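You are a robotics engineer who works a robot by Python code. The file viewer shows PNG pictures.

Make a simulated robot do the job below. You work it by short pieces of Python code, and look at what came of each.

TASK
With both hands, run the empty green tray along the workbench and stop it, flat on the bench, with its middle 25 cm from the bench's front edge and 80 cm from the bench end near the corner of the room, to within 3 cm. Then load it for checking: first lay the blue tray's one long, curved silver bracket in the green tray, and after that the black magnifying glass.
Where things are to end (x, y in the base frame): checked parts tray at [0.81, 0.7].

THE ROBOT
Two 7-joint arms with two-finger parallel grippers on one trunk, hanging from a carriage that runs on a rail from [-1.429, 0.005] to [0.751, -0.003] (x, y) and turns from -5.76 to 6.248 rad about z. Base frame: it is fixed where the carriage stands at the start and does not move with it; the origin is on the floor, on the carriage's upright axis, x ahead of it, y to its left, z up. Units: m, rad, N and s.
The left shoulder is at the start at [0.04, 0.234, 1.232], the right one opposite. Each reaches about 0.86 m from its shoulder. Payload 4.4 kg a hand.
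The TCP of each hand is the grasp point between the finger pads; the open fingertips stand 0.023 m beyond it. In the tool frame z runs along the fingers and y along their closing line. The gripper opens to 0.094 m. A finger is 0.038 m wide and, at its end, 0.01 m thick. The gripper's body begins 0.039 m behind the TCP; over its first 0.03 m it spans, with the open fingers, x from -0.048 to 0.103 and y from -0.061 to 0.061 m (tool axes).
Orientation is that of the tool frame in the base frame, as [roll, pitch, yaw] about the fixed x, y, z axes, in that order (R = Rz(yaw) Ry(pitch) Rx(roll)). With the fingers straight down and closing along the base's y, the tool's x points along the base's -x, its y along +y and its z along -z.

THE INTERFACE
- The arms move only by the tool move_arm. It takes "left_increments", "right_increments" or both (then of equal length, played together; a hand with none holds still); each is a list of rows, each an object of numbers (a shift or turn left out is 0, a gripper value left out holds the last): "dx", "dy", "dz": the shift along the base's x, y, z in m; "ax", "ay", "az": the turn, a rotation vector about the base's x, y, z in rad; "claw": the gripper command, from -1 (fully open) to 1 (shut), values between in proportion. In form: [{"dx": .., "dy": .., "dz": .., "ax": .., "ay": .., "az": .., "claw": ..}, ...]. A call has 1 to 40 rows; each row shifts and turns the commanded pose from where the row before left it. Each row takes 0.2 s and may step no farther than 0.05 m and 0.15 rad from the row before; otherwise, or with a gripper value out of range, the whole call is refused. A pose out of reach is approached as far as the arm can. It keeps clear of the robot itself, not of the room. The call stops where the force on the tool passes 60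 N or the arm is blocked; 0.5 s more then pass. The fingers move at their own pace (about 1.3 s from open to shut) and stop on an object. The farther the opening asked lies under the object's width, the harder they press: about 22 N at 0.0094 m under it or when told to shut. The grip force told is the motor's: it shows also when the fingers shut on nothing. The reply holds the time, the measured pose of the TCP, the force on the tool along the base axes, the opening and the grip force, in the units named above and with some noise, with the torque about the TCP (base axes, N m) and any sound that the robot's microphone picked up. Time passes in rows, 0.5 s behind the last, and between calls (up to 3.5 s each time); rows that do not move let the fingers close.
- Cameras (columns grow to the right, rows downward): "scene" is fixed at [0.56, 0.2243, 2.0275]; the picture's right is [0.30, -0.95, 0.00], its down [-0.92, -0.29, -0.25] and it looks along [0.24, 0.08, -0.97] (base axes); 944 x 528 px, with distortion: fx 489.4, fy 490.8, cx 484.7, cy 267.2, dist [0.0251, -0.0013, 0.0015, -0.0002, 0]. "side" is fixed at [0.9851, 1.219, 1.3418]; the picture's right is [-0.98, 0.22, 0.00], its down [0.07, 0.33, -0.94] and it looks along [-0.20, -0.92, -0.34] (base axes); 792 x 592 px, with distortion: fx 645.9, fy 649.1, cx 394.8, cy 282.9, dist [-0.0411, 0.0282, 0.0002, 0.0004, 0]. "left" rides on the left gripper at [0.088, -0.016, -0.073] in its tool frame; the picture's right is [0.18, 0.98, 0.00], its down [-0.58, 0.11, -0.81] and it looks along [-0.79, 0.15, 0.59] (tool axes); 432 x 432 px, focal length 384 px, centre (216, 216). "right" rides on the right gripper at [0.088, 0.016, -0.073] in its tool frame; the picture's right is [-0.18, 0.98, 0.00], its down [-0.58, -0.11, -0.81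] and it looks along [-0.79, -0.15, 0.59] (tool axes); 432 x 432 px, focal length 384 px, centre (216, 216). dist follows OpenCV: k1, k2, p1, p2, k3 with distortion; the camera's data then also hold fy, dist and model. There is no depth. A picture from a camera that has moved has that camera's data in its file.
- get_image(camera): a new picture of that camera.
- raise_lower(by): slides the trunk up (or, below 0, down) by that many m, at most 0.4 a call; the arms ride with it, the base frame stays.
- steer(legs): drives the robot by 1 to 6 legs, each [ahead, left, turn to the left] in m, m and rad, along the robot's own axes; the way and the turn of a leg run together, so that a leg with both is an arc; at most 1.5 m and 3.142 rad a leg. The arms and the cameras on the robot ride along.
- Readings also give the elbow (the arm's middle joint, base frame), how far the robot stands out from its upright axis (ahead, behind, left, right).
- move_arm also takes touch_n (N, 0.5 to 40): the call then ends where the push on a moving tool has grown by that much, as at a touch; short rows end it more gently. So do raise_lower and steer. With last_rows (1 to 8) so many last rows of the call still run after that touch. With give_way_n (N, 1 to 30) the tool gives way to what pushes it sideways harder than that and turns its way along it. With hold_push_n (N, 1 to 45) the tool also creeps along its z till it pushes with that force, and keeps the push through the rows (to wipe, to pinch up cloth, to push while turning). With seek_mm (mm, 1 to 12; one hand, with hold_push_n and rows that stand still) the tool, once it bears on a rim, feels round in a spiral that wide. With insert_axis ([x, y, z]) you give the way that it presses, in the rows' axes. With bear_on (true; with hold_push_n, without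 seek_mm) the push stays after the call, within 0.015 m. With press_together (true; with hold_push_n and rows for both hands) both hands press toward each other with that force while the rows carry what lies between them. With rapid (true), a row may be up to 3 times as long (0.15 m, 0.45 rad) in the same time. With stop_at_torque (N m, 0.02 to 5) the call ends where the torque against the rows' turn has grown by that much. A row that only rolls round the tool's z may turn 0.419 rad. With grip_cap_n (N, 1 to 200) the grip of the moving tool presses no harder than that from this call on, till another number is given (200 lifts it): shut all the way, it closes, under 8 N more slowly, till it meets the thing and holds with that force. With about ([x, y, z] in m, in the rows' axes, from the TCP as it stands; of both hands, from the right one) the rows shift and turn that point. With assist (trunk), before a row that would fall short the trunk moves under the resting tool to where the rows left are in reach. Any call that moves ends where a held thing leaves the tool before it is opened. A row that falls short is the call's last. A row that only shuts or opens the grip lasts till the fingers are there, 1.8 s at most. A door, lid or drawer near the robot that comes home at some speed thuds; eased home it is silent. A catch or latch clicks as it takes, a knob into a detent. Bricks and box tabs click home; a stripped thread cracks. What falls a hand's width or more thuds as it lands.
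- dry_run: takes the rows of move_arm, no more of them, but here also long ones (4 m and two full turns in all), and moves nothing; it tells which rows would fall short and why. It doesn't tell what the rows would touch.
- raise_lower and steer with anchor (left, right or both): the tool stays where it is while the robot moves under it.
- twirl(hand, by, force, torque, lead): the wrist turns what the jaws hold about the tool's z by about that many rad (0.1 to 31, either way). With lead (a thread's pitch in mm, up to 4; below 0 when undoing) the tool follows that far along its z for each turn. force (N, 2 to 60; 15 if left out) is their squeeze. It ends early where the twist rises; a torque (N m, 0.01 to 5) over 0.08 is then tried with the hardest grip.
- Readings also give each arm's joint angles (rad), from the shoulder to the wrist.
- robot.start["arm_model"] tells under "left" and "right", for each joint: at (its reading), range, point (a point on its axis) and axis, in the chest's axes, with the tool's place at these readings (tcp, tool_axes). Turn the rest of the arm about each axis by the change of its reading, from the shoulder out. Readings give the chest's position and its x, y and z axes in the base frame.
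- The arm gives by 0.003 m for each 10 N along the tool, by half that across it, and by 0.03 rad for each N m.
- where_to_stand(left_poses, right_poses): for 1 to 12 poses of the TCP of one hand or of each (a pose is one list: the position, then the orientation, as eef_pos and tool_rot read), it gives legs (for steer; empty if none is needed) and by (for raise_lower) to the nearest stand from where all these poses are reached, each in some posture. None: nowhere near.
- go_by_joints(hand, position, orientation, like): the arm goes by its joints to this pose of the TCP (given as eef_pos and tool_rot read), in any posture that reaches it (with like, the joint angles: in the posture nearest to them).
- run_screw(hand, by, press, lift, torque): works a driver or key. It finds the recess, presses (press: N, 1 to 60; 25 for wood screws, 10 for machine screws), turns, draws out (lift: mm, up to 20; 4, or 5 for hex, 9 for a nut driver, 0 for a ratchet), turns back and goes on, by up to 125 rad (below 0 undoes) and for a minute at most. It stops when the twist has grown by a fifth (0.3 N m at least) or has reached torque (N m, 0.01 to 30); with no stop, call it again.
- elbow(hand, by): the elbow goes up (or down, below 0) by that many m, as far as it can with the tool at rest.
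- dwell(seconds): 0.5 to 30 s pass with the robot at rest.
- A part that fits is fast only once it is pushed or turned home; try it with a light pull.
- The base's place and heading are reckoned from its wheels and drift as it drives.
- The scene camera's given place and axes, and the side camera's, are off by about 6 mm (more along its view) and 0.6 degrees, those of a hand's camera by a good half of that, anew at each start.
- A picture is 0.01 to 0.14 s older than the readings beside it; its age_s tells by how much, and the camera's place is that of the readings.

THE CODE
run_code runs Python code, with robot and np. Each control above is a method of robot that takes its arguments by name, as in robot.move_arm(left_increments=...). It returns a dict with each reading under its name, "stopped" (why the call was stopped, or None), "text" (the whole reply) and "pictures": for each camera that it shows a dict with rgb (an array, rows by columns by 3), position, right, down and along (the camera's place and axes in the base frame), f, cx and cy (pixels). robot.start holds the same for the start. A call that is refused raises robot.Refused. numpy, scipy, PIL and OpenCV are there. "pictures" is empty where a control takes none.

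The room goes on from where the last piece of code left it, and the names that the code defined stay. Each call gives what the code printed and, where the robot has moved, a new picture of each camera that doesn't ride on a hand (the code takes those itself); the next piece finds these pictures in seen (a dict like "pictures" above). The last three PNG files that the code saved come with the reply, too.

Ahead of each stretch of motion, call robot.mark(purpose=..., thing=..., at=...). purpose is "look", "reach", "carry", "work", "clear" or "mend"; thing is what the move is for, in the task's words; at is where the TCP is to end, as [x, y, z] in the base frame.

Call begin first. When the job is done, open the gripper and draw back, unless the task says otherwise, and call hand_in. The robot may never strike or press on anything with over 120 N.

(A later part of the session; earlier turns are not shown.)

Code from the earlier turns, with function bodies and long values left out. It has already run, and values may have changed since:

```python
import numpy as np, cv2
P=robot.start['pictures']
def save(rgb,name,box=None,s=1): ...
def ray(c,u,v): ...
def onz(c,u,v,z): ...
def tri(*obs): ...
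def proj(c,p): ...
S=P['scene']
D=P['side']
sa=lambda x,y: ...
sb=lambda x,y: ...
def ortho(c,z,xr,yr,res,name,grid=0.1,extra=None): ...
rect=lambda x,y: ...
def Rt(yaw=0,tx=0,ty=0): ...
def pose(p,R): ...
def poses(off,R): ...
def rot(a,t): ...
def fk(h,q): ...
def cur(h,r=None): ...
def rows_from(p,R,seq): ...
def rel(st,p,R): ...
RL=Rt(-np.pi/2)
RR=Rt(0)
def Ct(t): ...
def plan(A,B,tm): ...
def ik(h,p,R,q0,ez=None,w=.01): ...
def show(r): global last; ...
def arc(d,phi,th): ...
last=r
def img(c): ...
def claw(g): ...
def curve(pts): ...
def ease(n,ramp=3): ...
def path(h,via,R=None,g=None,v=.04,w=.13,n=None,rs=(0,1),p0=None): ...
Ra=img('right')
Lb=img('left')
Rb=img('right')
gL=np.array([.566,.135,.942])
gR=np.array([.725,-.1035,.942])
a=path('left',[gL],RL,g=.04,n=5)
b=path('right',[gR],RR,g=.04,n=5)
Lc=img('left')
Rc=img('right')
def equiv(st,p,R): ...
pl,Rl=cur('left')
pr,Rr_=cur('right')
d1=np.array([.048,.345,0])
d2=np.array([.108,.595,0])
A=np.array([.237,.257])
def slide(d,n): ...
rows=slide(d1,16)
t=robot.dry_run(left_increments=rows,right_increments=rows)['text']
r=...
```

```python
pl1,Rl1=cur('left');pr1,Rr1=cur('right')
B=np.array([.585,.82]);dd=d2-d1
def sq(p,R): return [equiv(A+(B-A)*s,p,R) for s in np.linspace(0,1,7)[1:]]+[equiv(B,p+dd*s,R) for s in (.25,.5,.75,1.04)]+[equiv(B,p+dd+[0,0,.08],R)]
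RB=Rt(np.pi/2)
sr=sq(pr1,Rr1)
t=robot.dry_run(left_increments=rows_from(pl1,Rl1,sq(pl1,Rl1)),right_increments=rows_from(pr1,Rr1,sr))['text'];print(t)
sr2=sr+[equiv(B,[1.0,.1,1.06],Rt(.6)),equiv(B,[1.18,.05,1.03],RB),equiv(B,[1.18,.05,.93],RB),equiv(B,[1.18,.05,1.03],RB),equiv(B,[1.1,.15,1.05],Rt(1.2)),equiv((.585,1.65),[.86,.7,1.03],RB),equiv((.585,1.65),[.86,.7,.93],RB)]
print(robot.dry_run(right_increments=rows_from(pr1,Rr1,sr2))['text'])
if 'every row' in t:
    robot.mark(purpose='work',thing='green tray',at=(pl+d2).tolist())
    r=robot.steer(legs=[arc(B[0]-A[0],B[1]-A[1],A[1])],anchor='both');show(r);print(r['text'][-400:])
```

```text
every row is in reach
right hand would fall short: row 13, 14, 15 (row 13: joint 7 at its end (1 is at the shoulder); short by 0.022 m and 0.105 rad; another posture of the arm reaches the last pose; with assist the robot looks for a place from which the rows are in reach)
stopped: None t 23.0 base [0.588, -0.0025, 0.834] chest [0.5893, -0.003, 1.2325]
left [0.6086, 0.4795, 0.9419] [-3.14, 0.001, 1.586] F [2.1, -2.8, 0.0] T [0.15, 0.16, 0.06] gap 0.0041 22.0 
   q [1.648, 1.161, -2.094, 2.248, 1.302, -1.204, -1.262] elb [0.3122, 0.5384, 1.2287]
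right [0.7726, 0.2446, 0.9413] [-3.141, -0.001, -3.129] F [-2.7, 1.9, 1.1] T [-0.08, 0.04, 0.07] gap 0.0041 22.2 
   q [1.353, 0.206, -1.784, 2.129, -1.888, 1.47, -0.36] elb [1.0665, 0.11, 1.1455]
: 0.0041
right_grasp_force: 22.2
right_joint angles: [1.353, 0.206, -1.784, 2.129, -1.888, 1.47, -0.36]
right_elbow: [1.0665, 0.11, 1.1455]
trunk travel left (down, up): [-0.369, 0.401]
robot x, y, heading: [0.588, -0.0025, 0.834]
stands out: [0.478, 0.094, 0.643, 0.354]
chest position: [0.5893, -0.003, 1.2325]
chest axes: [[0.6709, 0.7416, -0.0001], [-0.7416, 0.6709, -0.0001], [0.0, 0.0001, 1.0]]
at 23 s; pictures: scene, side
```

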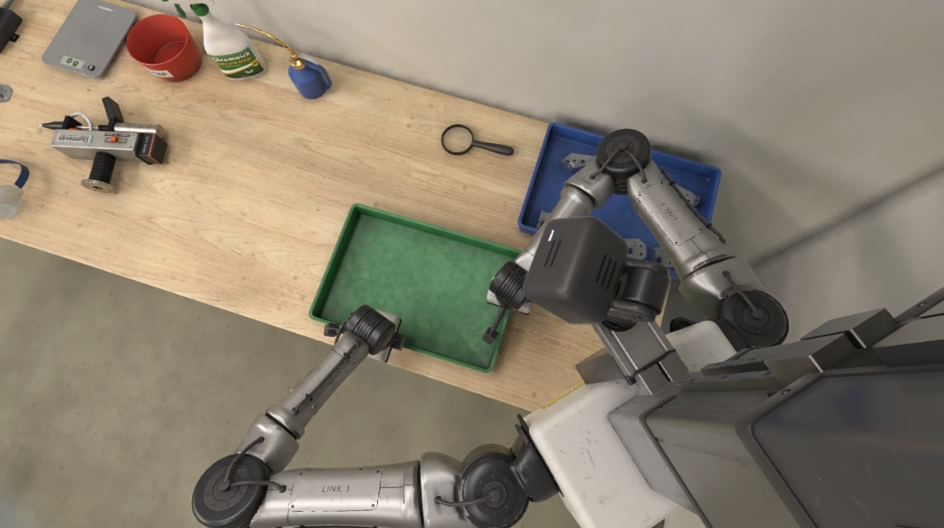

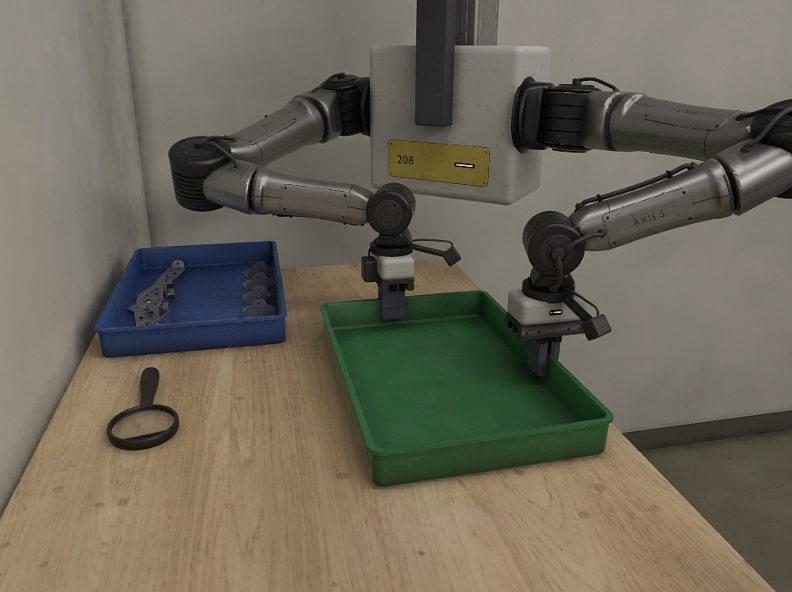

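```python
fL=np.array([.674,.731,.9415]);fR=np.array([.8345,.4945,.941])
a=path('left',[fL],RL,n=12);b=path('right',[fR],RR,n=12)
t=robot.dry_run(left_increments=a,right_increments=b)['text'];print(t)
if 'every row' in t:
    robot.mark(purpose='work',thing='green tray',at=fL.tolist())
    r=robot.move_arm(left_increments=a,right_increments=b);show(r)
S2=img('scene');D2=img('side')
ortho(S2,0.951,(0.5,1.1),(0.35,1.05),0.0007,'o2.png',grid=.05,extra=[rect(.81,.7)])
```

```text
every row is in reach
stopped: None t 25.9 base [0.5881, -0.0025, 0.834] chest [0.5883, -0.0022, 1.2377]
left [0.6716, 0.7308, 0.9415] [-3.141, 0.014, 1.575] F [-2.2, 4.1, -0.2] T [-0.52, 0.05, 0.02] gap 0.0041 21.7 
   q [1.555, 0.866, -1.962, 1.223, 1.717, -1.196, -2.072] elb [0.4237, 0.5574, 1.2188]
right [0.8335, 0.4955, 0.9409] [-3.139, -0.004, -3.137] F [2.8, -2.9, -0.3] T [0.05, 0.17, 0.1] gap 0.0041 22.0 
   q [1.367, -0.173, -1.677, 1.023, -1.702, 1.405, -1.096] elb [0.958, 0.1974, 1.1583]
at 26 s; pictures: scene, side, o2.png
```

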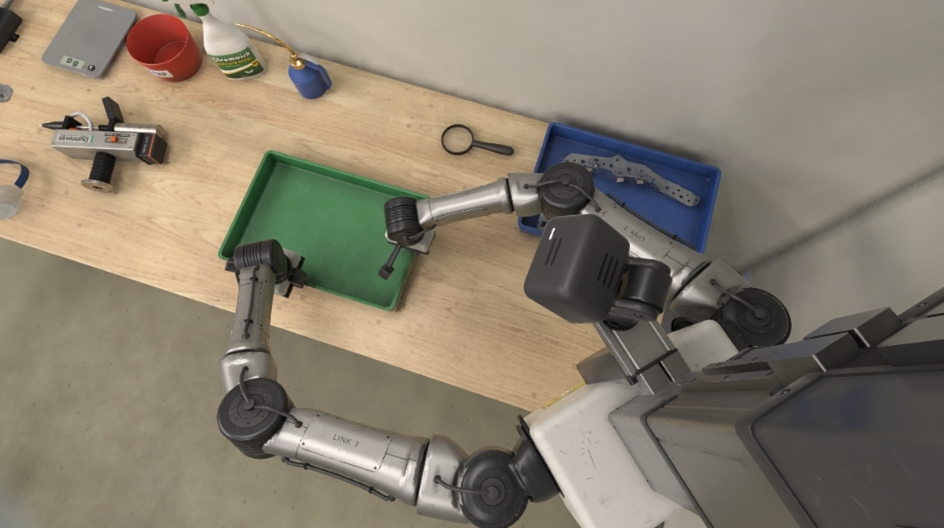

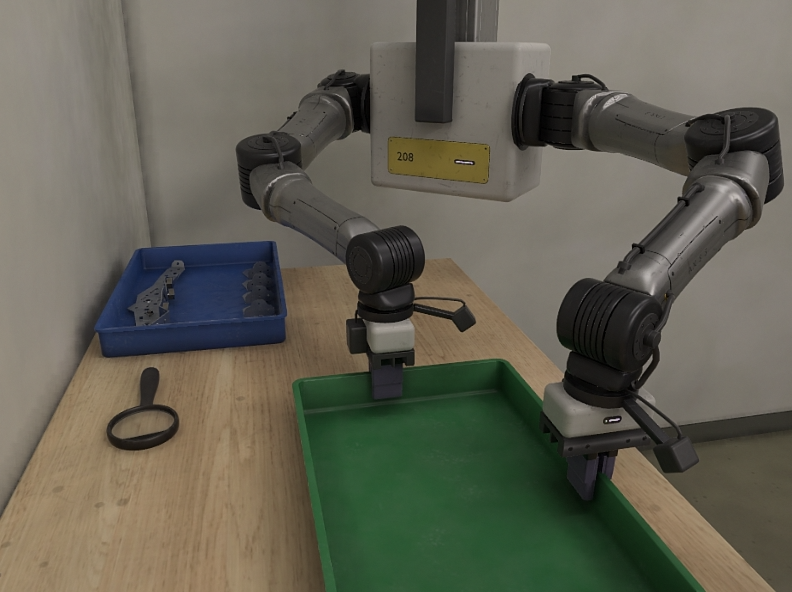

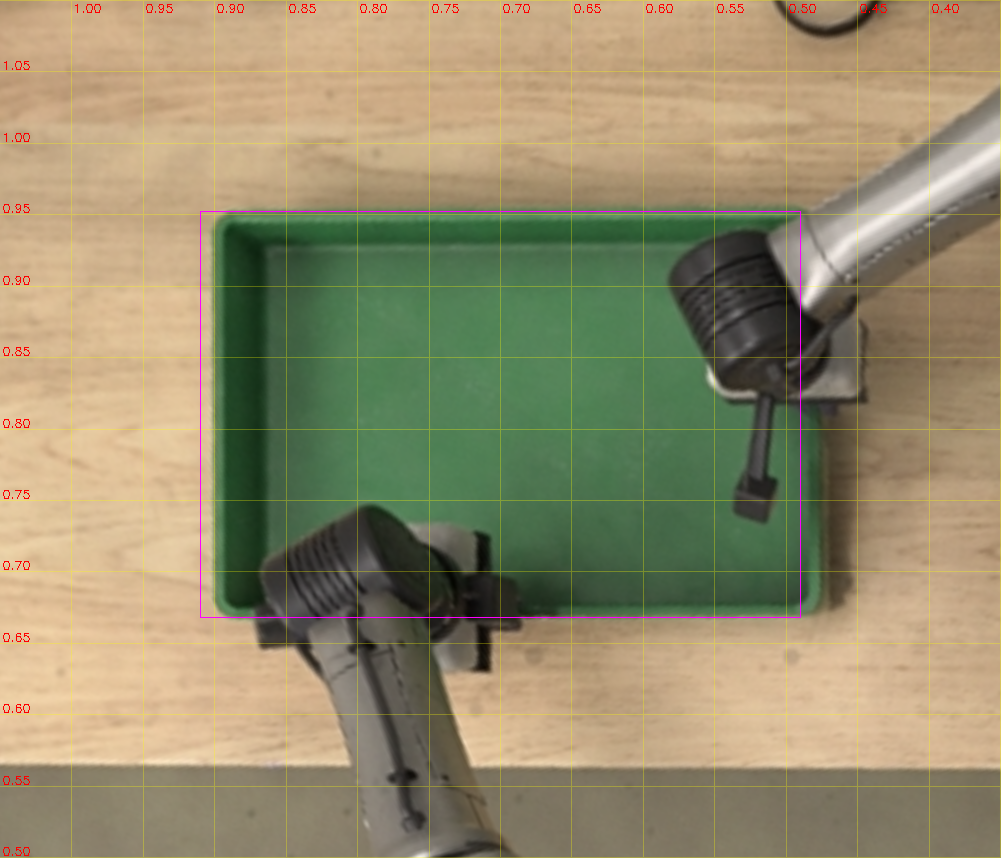

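```python
RB=Rt(-np.pi/2)
b=path('right',[[.8335,.4955,1.06],[1.1,.33,1.07],[1.165,.20,1.04]],RB,rs=(.12,1))
a=path('left',[[.6716,.7308,1.03],[.635,.66,1.06]],RL,v=.03)
for i,row in enumerate(b):
    if i>=4: row['claw']=claw(.085)
a=a+[dict(dx=0.)]*(len(b)-len(a))
t=robot.dry_run(left_increments=a,right_increments=b)['text'];print(len(b),t)
if 'every row' in t:
    robot.mark(purpose='clear',thing='green tray',at=[.635,.66,1.06])
    r=robot.move_arm(left_increments=[dict(claw=claw(.045))],right_increments=[dict(claw=claw(.045))]);show(r)
    robot.mark(purpose='reach',thing='long, curved silver bracket',at=[1.17,.07,.93])
    r=robot.move_arm(left_increments=a,right_increments=b);show(r)
Rd=img('right');save(Rd['rgb'],'r.png',None,3)
```

```text
17 every row is in reach
stopped: None t 27.0 base [0.5881, -0.0025, 0.834] chest [0.5883, -0.002, 1.2376]
left [0.6729, 0.7315, 0.942] [3.14, -0.001, 1.573] F [0.5, -0.3, -0.1] T [-0.01, 0.0, -0.01] gap 0.0452 0.1 
   q [1.559, 0.867, -1.962, 1.232, 1.703, -1.19, -2.063] elb [0.4222, 0.5609, 1.2236]
right [0.8344, 0.4958, 0.9411] [3.14, -0.003, -3.14] F [0.2, 0.0, -0.3] T [0.03, 0.01, 0.0] gap 0.0445 0.0 
   q [1.368, -0.171, -1.677, 1.03, -1.705, 1.403, -1.087] elb [0.9563, 0.1953, 1.1608]
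stopped: None t 30.8 base [0.588, -0.0025, 0.834] chest [0.5884, -0.002, 1.2378]
left [0.6369, 0.6606, 1.0602] [3.14, -0.012, 1.563] F [-0.4, 0.2, -0.8] T [0.0, -0.01, 0.0] gap 0.0452 0.1 
   q [1.812, 1.094, -1.941, 1.689, 1.651, -1.4, -1.847] elb [0.3352, 0.5402, 1.2753]
right [1.1681, 0.1995, 1.0395] [3.138, -0.004, 1.566] F [0.5, -0.1, -1.0] T [0.0, 0.0, -0.03] gap 0.0847 0.1 
   q [1.48, 0.911, -1.543, 1.731, -1.635, 1.534, 0.091] elb [1.167, -0.128, 1.2151]
at 31 s; pictures: scene, side, r.png
```

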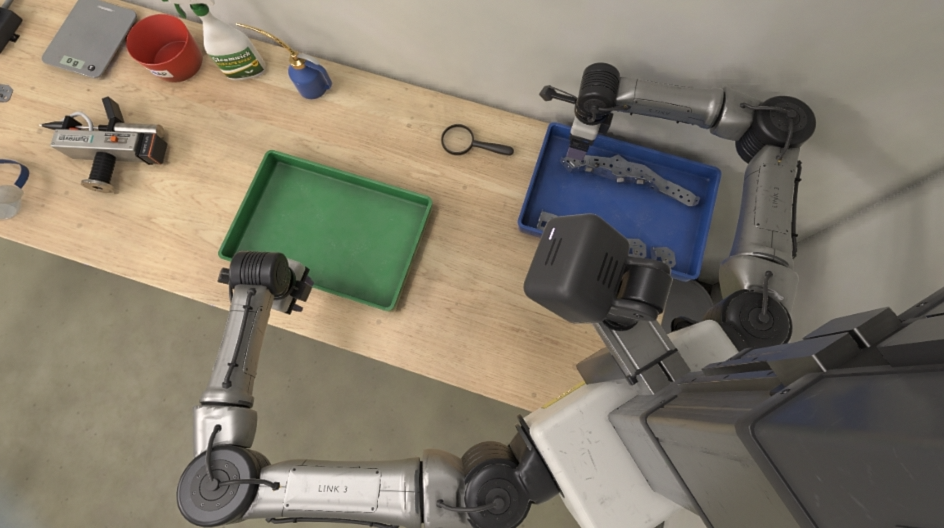

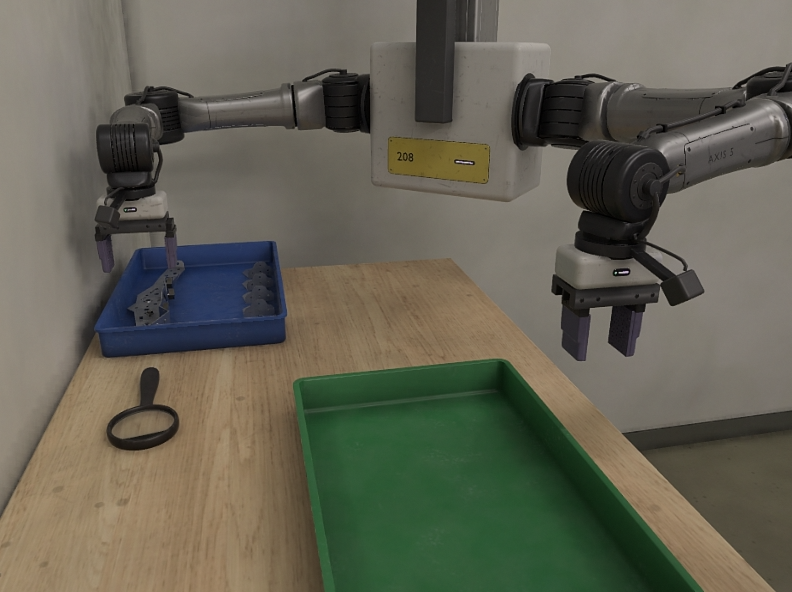

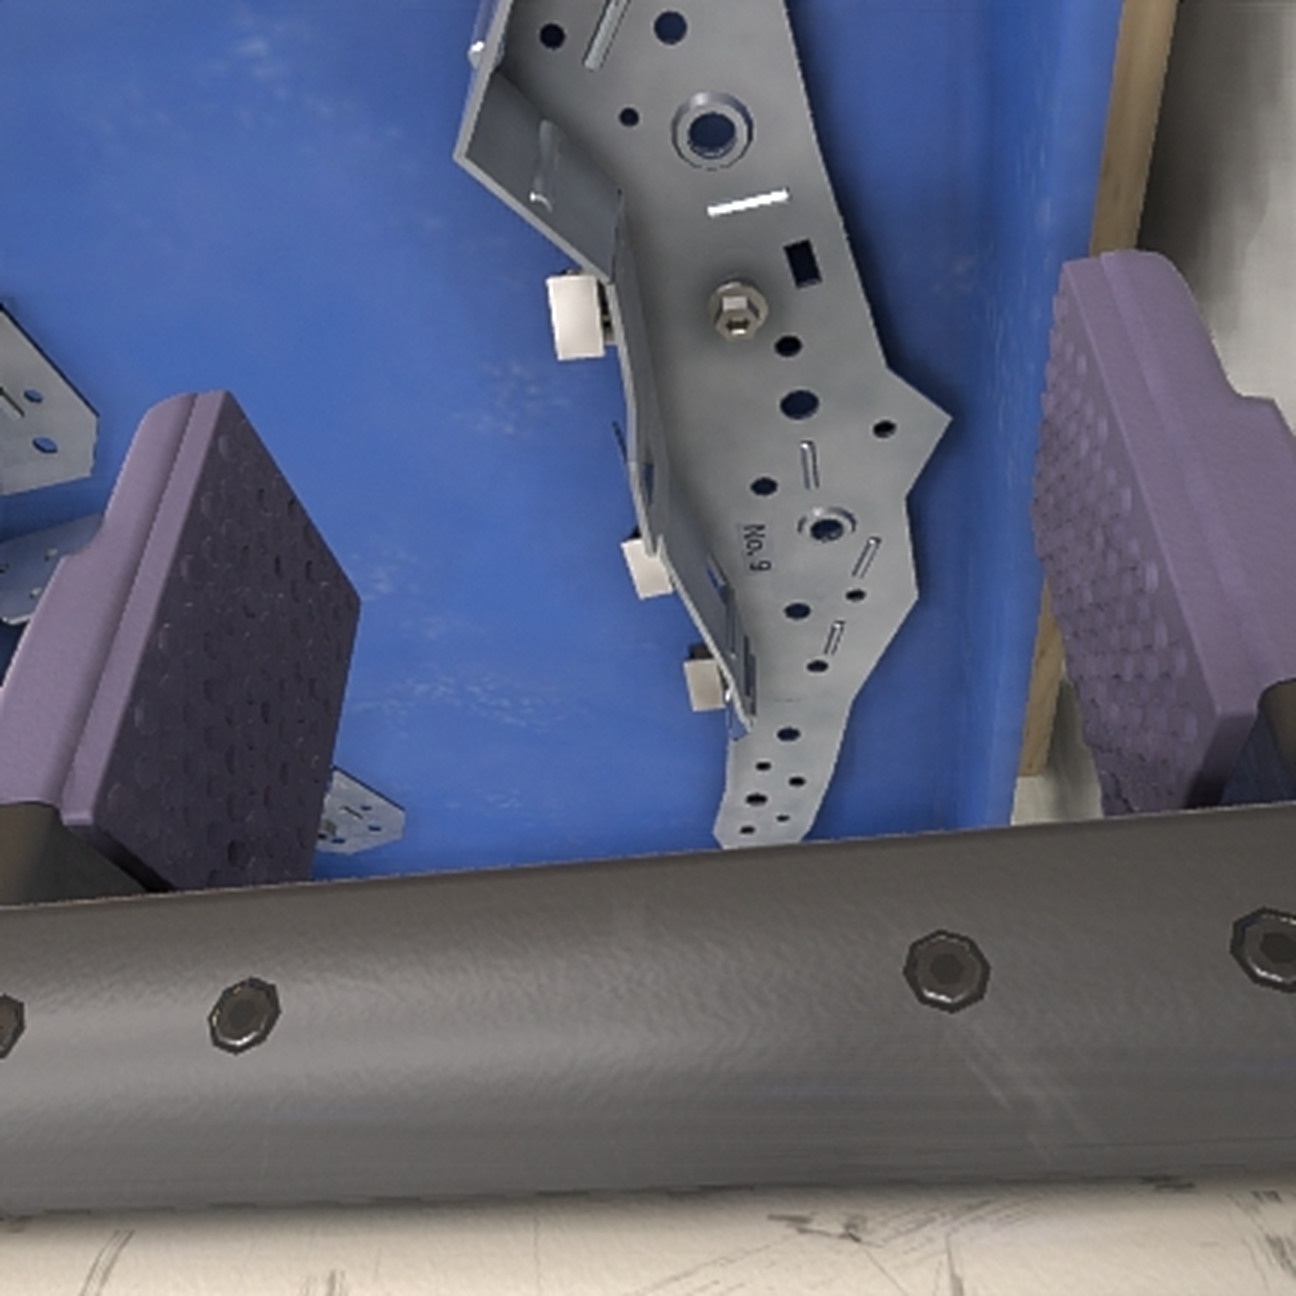

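```python
def fixR(c):
    c=dict(c);c['position']=np.array(c['position'])-.0021*np.array(c['right'])-.0021*np.array(c['down']);return c
Rdf=fixR(Rd);Raf=fixR(Ra);R0f=fixR(P['right'])
rd=lambda u,v:(Rdf,u/3,v/3)
def avg(cam,n=6):
    cs=[img(cam) for _ in range(n)];c=dict(cs[0]);c['rgb']=np.mean([x['rgb'] for x in cs],0);return c
save(Ra['rgb'],'ra.png',(95,185,275,255),9)
save(np.clip(np.asarray(D['rgb'],float)*1.7,0,255),'b.png',(115,250,205,335),13)
ortho(Rdf,0.909,(1.10,1.26),(-0.14,0.26),0.00025,'o3.png',grid=.02)
for k,(a,b) in {'hole tip':((884,429),(690,210)),'boss2':((827,527),(731,242)),'hole big':((799,404),(669,230)),'boss1':((711,133),(569,215)),'rect':((803,263),(617,209)),'endhole':((756,799),(914,338)),'clip1':((577,317),(591,243)),'clip2':((646,568),(701,280)),'clip3':((704,684),(770,286))}.items():
    Sx=dict(S);Sx['position']=S['position']+np.array([-.003,.011,0])
    print(k,*tri(rd(*a),(Sx,)+sa(*b)[1:]))
print(Rdf['position'])
```

```text
hole tip [1.2011 0.094  0.9098] [0.0001, 0.0001]
boss2 [1.186  0.0604 0.9083] [0.0005, 0.0005]
hole big [1.1821 0.1043 0.9085] [0.0001, 0.0001]
boss1 [1.1715 0.1748 0.9104] [0.0005, 0.0005]
rect [1.1859 0.1437 0.9106] [0.0001, 0.0001]
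endhole [ 1.1516 -0.0774  0.9104] [0.0009, 0.0009]
clip1 [1.1427 0.1562 0.9331] [0.0002, 0.0002]
clip2 [1.1408 0.0765 0.9283] [0.0003, 0.0003]
clip3 [1.1482 0.0308 0.933 ] [0.0004, 0.0004]
[1.1817 0.2882 1.1118]
at 31 s; pictures: ra.png, b.png, o3.png
```

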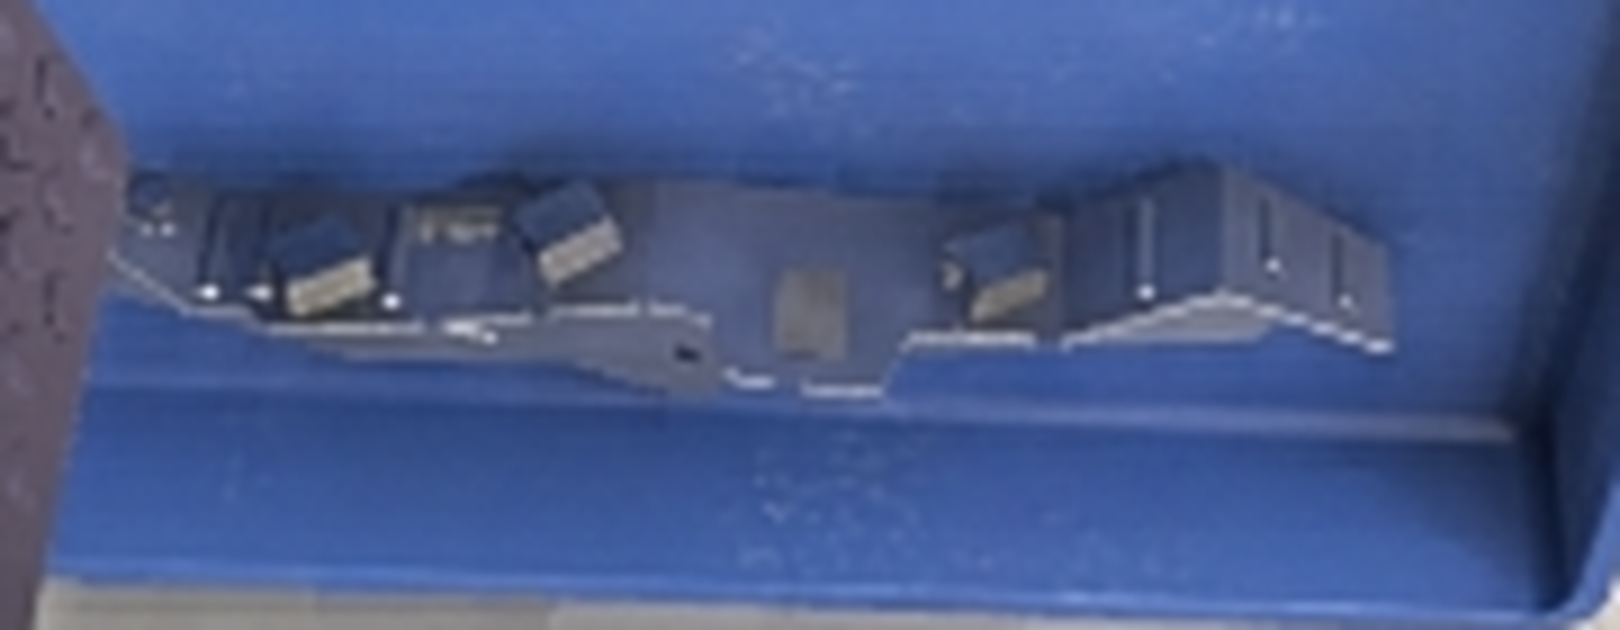

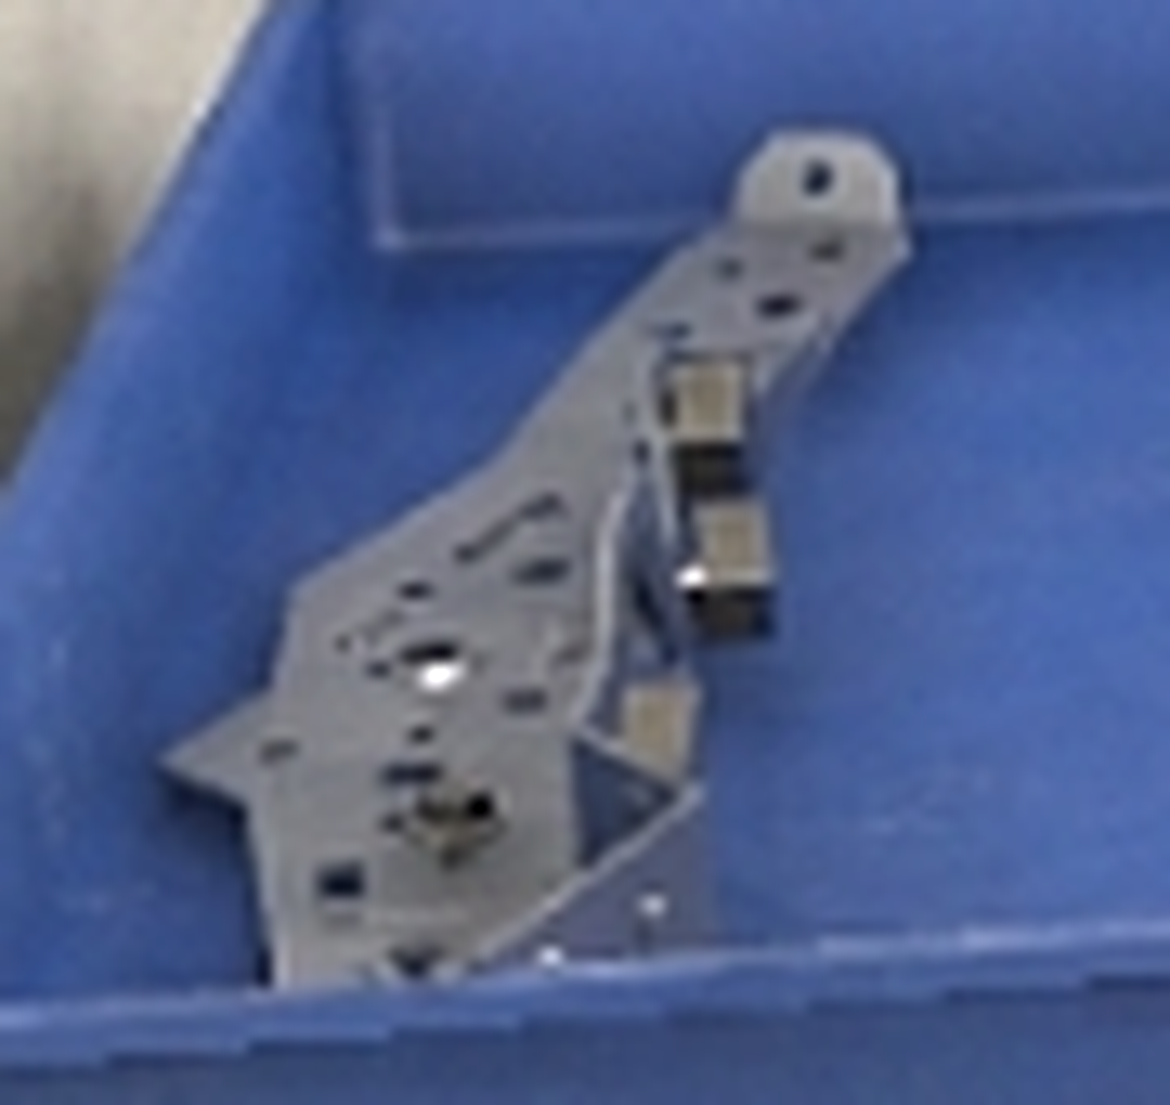

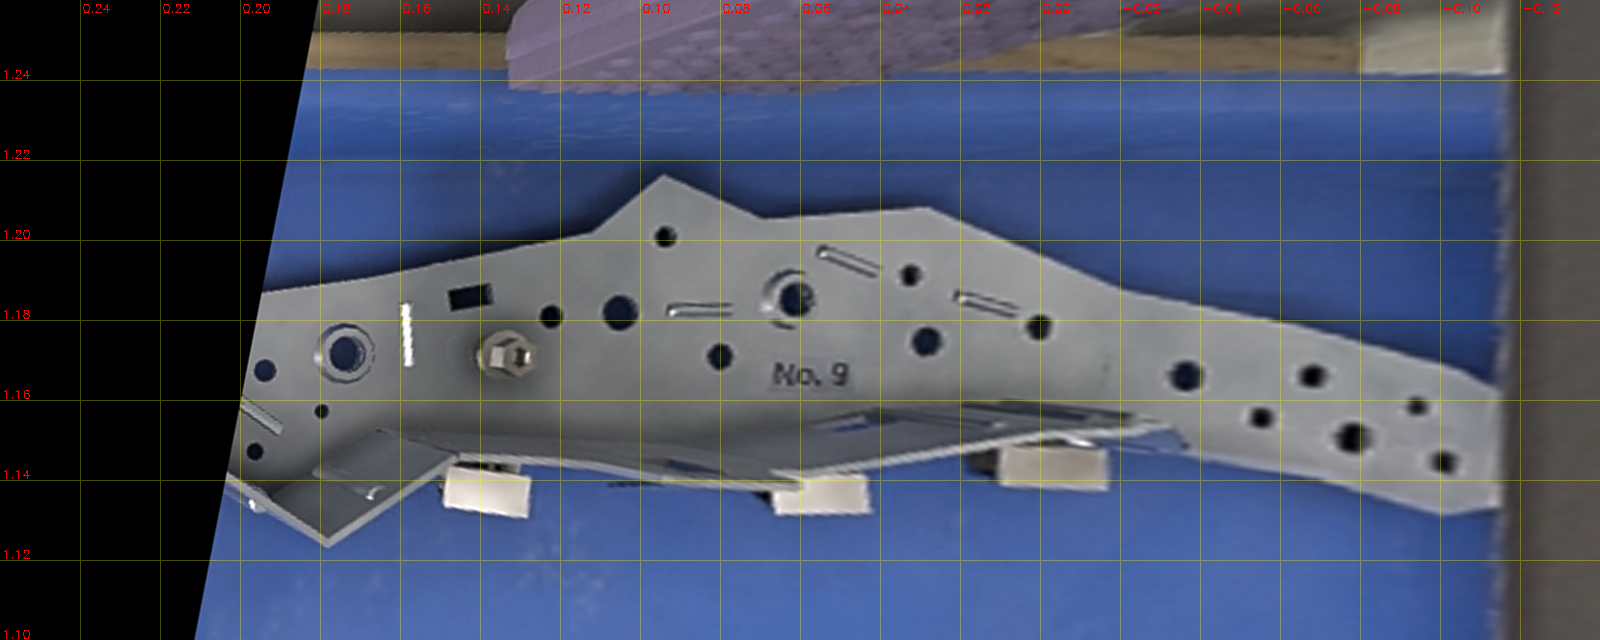

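```python
ra=lambda x,y:(Raf,95+x/9,185+y/9)
for k,(a,b) in {'tab far':((649,553),(730,378)),'tab near':((630,412),(885,392)),'V top':((457,157),(1222,297)),'bend top':((612,283),(1065,347)),'hole tip':((884,429),(686,354)),'clip1':((577,317),(1008,295)),'clip2':((646,568),(580,252)),'clip3':((704,684),(330,288))}.items():
    print(k,*tri(rd(*a),ra(*b)))
def onx(c,u,v,x):
    o,r=ray(c,u,v);return o+r*(x-o[0])/r[0]
print('clip2 edge',onx(*ra(622,240),1.144),'clip1 edge',onx(*ra(942,245),1.139),'foot',onx(*ra(800,188),1.149))
save(Rd['rgb'],'r.png',(170,70,280,250),7)
ortho(Rdf,0.95,(1.11,1.19),(0.02,0.22),0.00015,'o3.png',grid=.01)
```

```text
tab far [1.1469 0.1056 0.9492] [0.0, 0.0]
tab near [1.1512 0.1367 0.9449] [0.0039, 0.0039]
V top [1.1321 0.194  0.9375] [0.0005, 0.0005]
bend top [1.1513 0.1662 0.9371] [0.0011, 0.0011]
hole tip [1.2008 0.0931 0.9077] [0.0008, 0.0008]
clip1 [1.1424 0.1555 0.9316] [0.0005, 0.0005]
clip2 [1.1403 0.0765 0.9275] [0.0005, 0.0005]
clip3 [1.1477 0.031  0.9325] [0.0003, 0.0003]
clip2 edge [1.144  0.0839 0.9211] clip1 edge [1.139  0.1433 0.9229] foot [1.149  0.1161 0.9033]
at 31 s; pictures: r.png, o3.png
```

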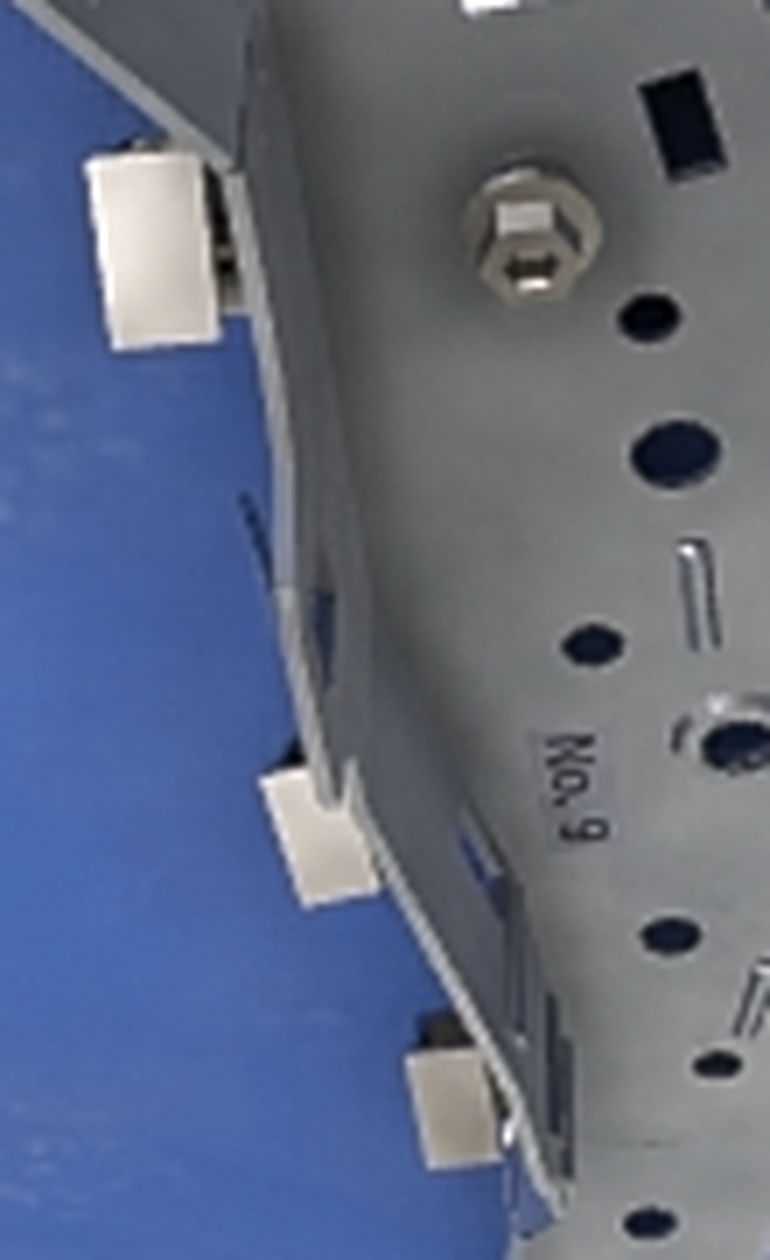

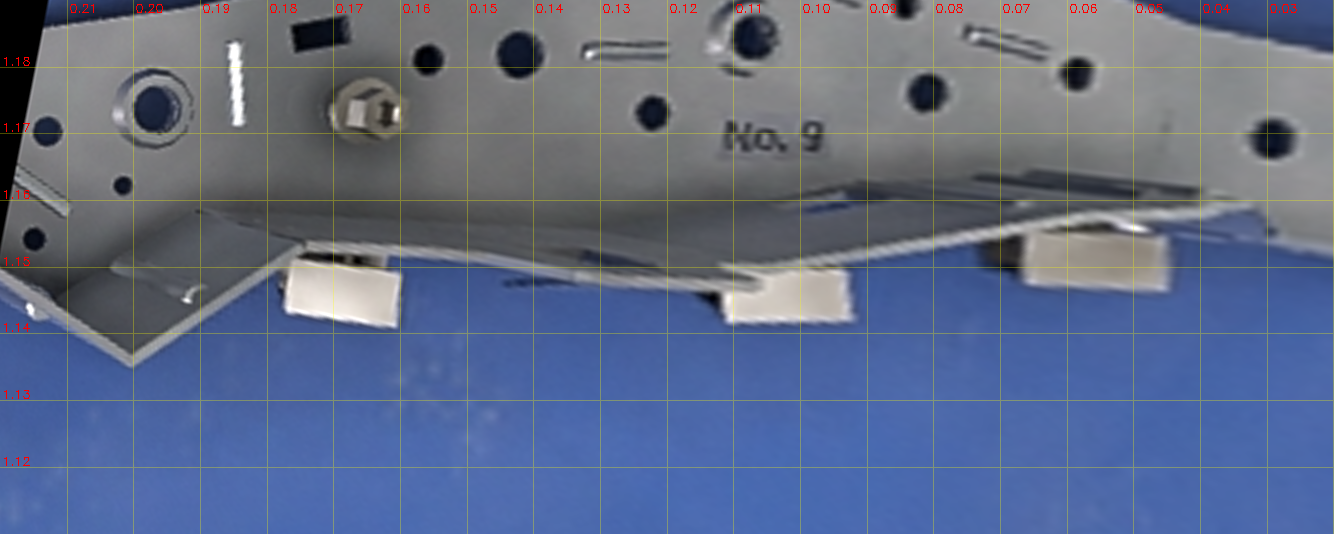

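```python
RG=Rt(-np.pi/2-.07);gB=np.array([1.148,.1155,.9435])
b=path('right',[[1.148,.1155,1.03],[1.148,.1155,.985],gB],RG,g=.028,v=.022,rs=(0,.6))
t=robot.dry_run(right_increments=b)['text'];print(len(b),t)
if 'every row' in t:
    robot.mark(purpose='reach',thing='long, curved silver bracket',at=gB.tolist())
    r=robot.move_arm(right_increments=b);show(r)
Re=img('right');save(Re['rgb'],'r.png',None,2.5)
save(np.clip(np.asarray(img('side')['rgb'],float)*1.5,0,255),'b.png',(85,210,235,360),6)
```

```text
10 every row is in reach
stopped: None t 33.2 base [0.588, -0.0025, 0.834] chest [0.5883, -0.002, 1.2374]
left [0.6369, 0.6606, 1.0603] [3.14, -0.012, 1.563] F [0.0, 0.3, 0.6] T [0.0, -0.01, -0.03] gap 0.0452 0.1 
   q [1.813, 1.094, -1.941, 1.689, 1.651, -1.4, -1.847] elb [0.3343, 0.5423, 1.2754]
right [1.1467, 0.1156, 0.9455] [3.14, 0.004, 1.499] F [0.4, 0.8, -0.1] T [0.0, -0.02, 0.02] gap 0.0277 0.1 
   q [1.318, 1.098, -1.632, 1.927, -1.784, 1.349, 0.194] elb [1.1529, -0.2002, 1.1834]
at 33 s; pictures: scene, side, r.png, b.png
```

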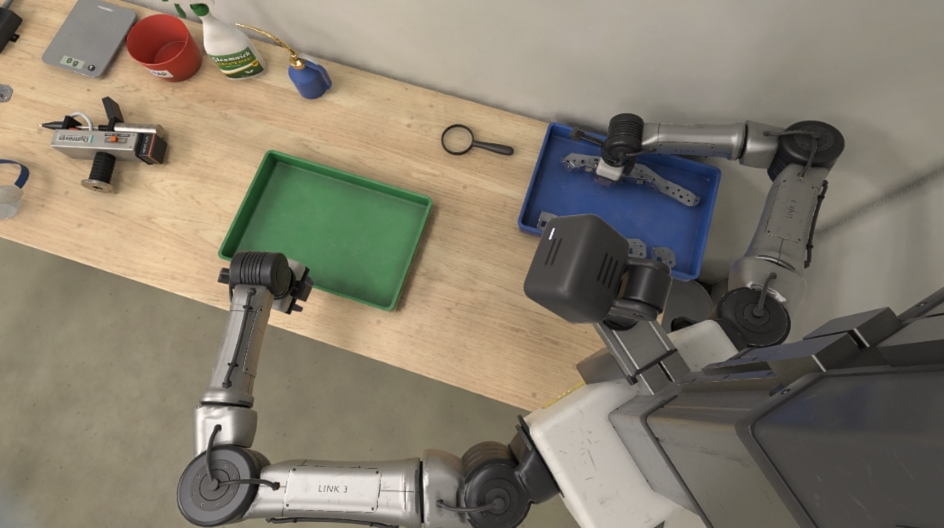

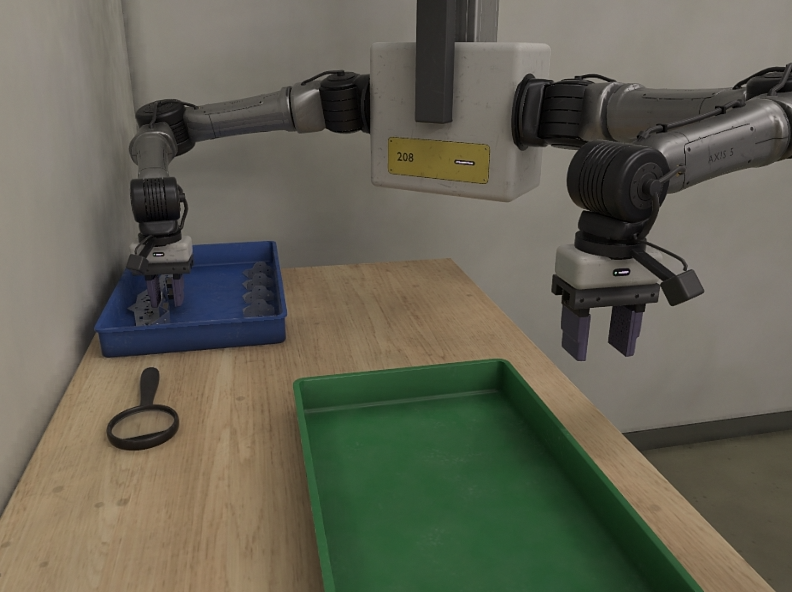

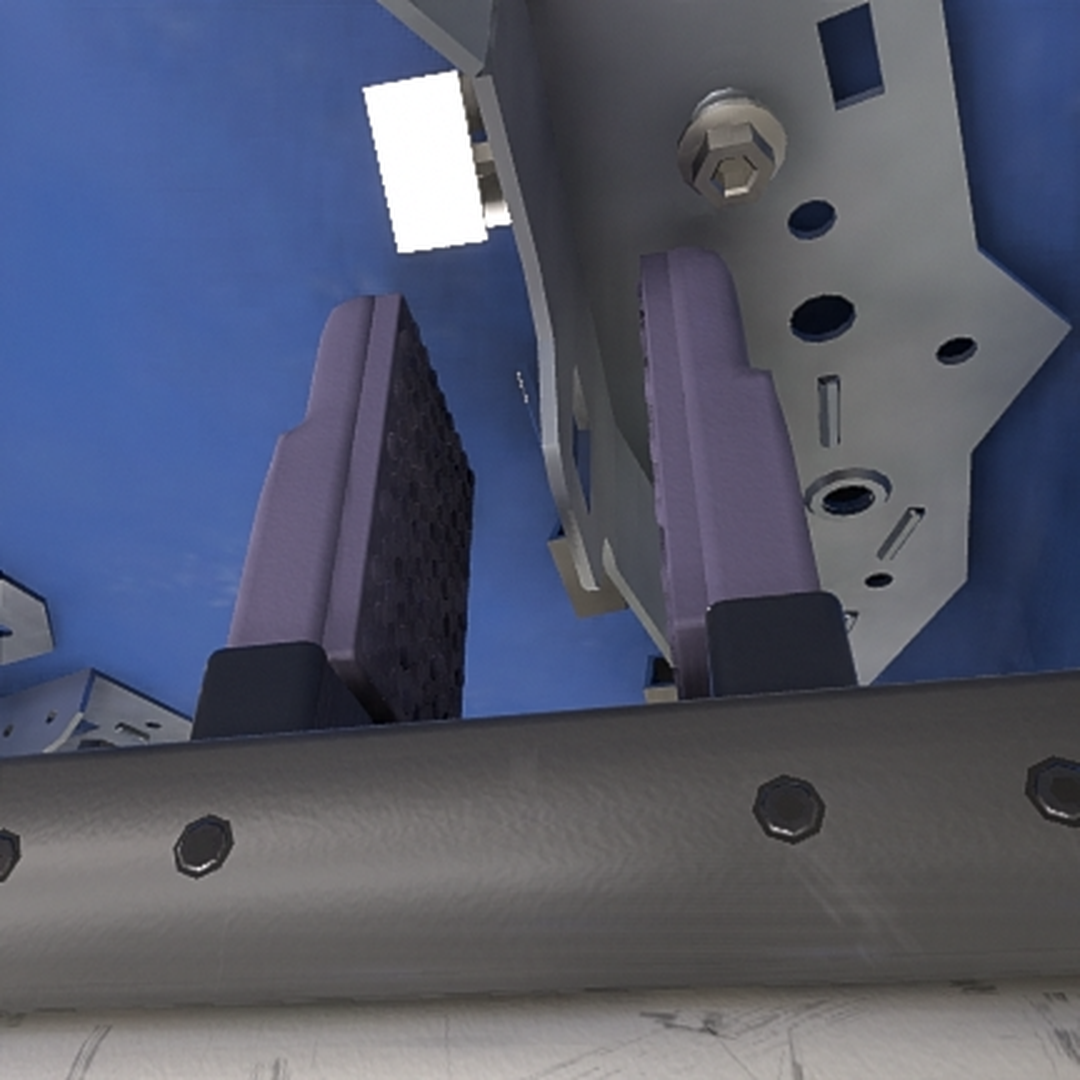

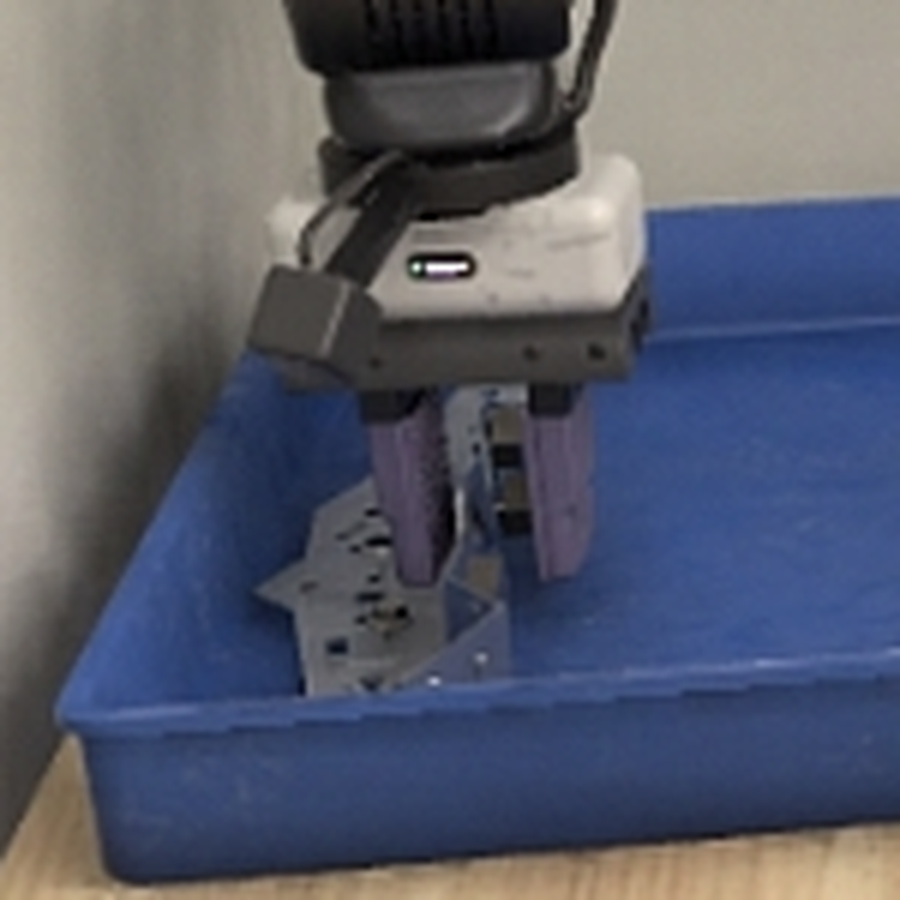

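```python
r=robot.move_arm(right_increments=[dict(dx=.0015,dz=-.004,claw=claw(.018)),dict(claw=1)]);show(r)
pG,RGm=cur('right');Rf=img('right')
if r['stopped'] is None and r['right_finger_gap']<.008:
    b=path('right',[[pG[0],pG[1],1.02],[1.11,.18,1.06]],RG,v=.025)
    robot.mark(purpose='carry',thing='long, curved silver bracket',at=[.85,.76,.943])
    r=robot.move_arm(right_increments=b);show(r)
Rg=img('right');save(np.hstack([Rf['rgb'],Rg['rgb']]),'r.png',None,1.8)
```

```text
stopped: None t 34.3 base [0.5881, -0.0025, 0.834] chest [0.5887, -0.002, 1.2374]
left [0.6373, 0.6607, 1.0603] [3.138, -0.013, 1.563] F [0.3, -0.4, 0.2] T [0.02, -0.03, 0.03] gap 0.0452 0.1 
   q [1.813, 1.094, -1.941, 1.689, 1.651, -1.4, -1.847] elb [0.3343, 0.5423, 1.2754]
right [1.1482, 0.1147, 0.9406] [3.139, 0.003, 1.499] F [1.1, -0.1, 1.5] T [0.03, -0.1, 0.02] gap 0.003 22.0 
   q [1.312, 1.094, -1.634, 1.92, -1.789, 1.342, 0.19] elb [1.1557, -0.1997, 1.1816]
stopped: stopped in row 8 (right hand): the held thing left the tool; the commanded pose is now the measured one t 36.2 base [0.5881, -0.0025, 0.834] chest [0.5883, -0.0018, 1.2382]
left [0.6369, 0.6609, 1.0604] [3.138, -0.013, 1.563] F [-0.5, 0.3, 0.5] T [0.0, 0.01, 0.02] gap 0.0452 0.1 
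   q [1.812, 1.094, -1.941, 1.688, 1.649, -1.4, -1.847] elb [0.3327, 0.543, 1.2745]
right [1.1133, 0.1743, 1.0562] [3.14, 0.004, 1.499] F [-0.6, 0.0, 0.4] T [-0.03, -0.04, 0.0] gap 0.0 17.1 
   q [1.503, 0.97, -1.541, 1.957, -1.616, 1.566, 0.323] elb [1.164, -0.1481, 1.2197]
at 36 s; pictures: scene, side, r.png
```

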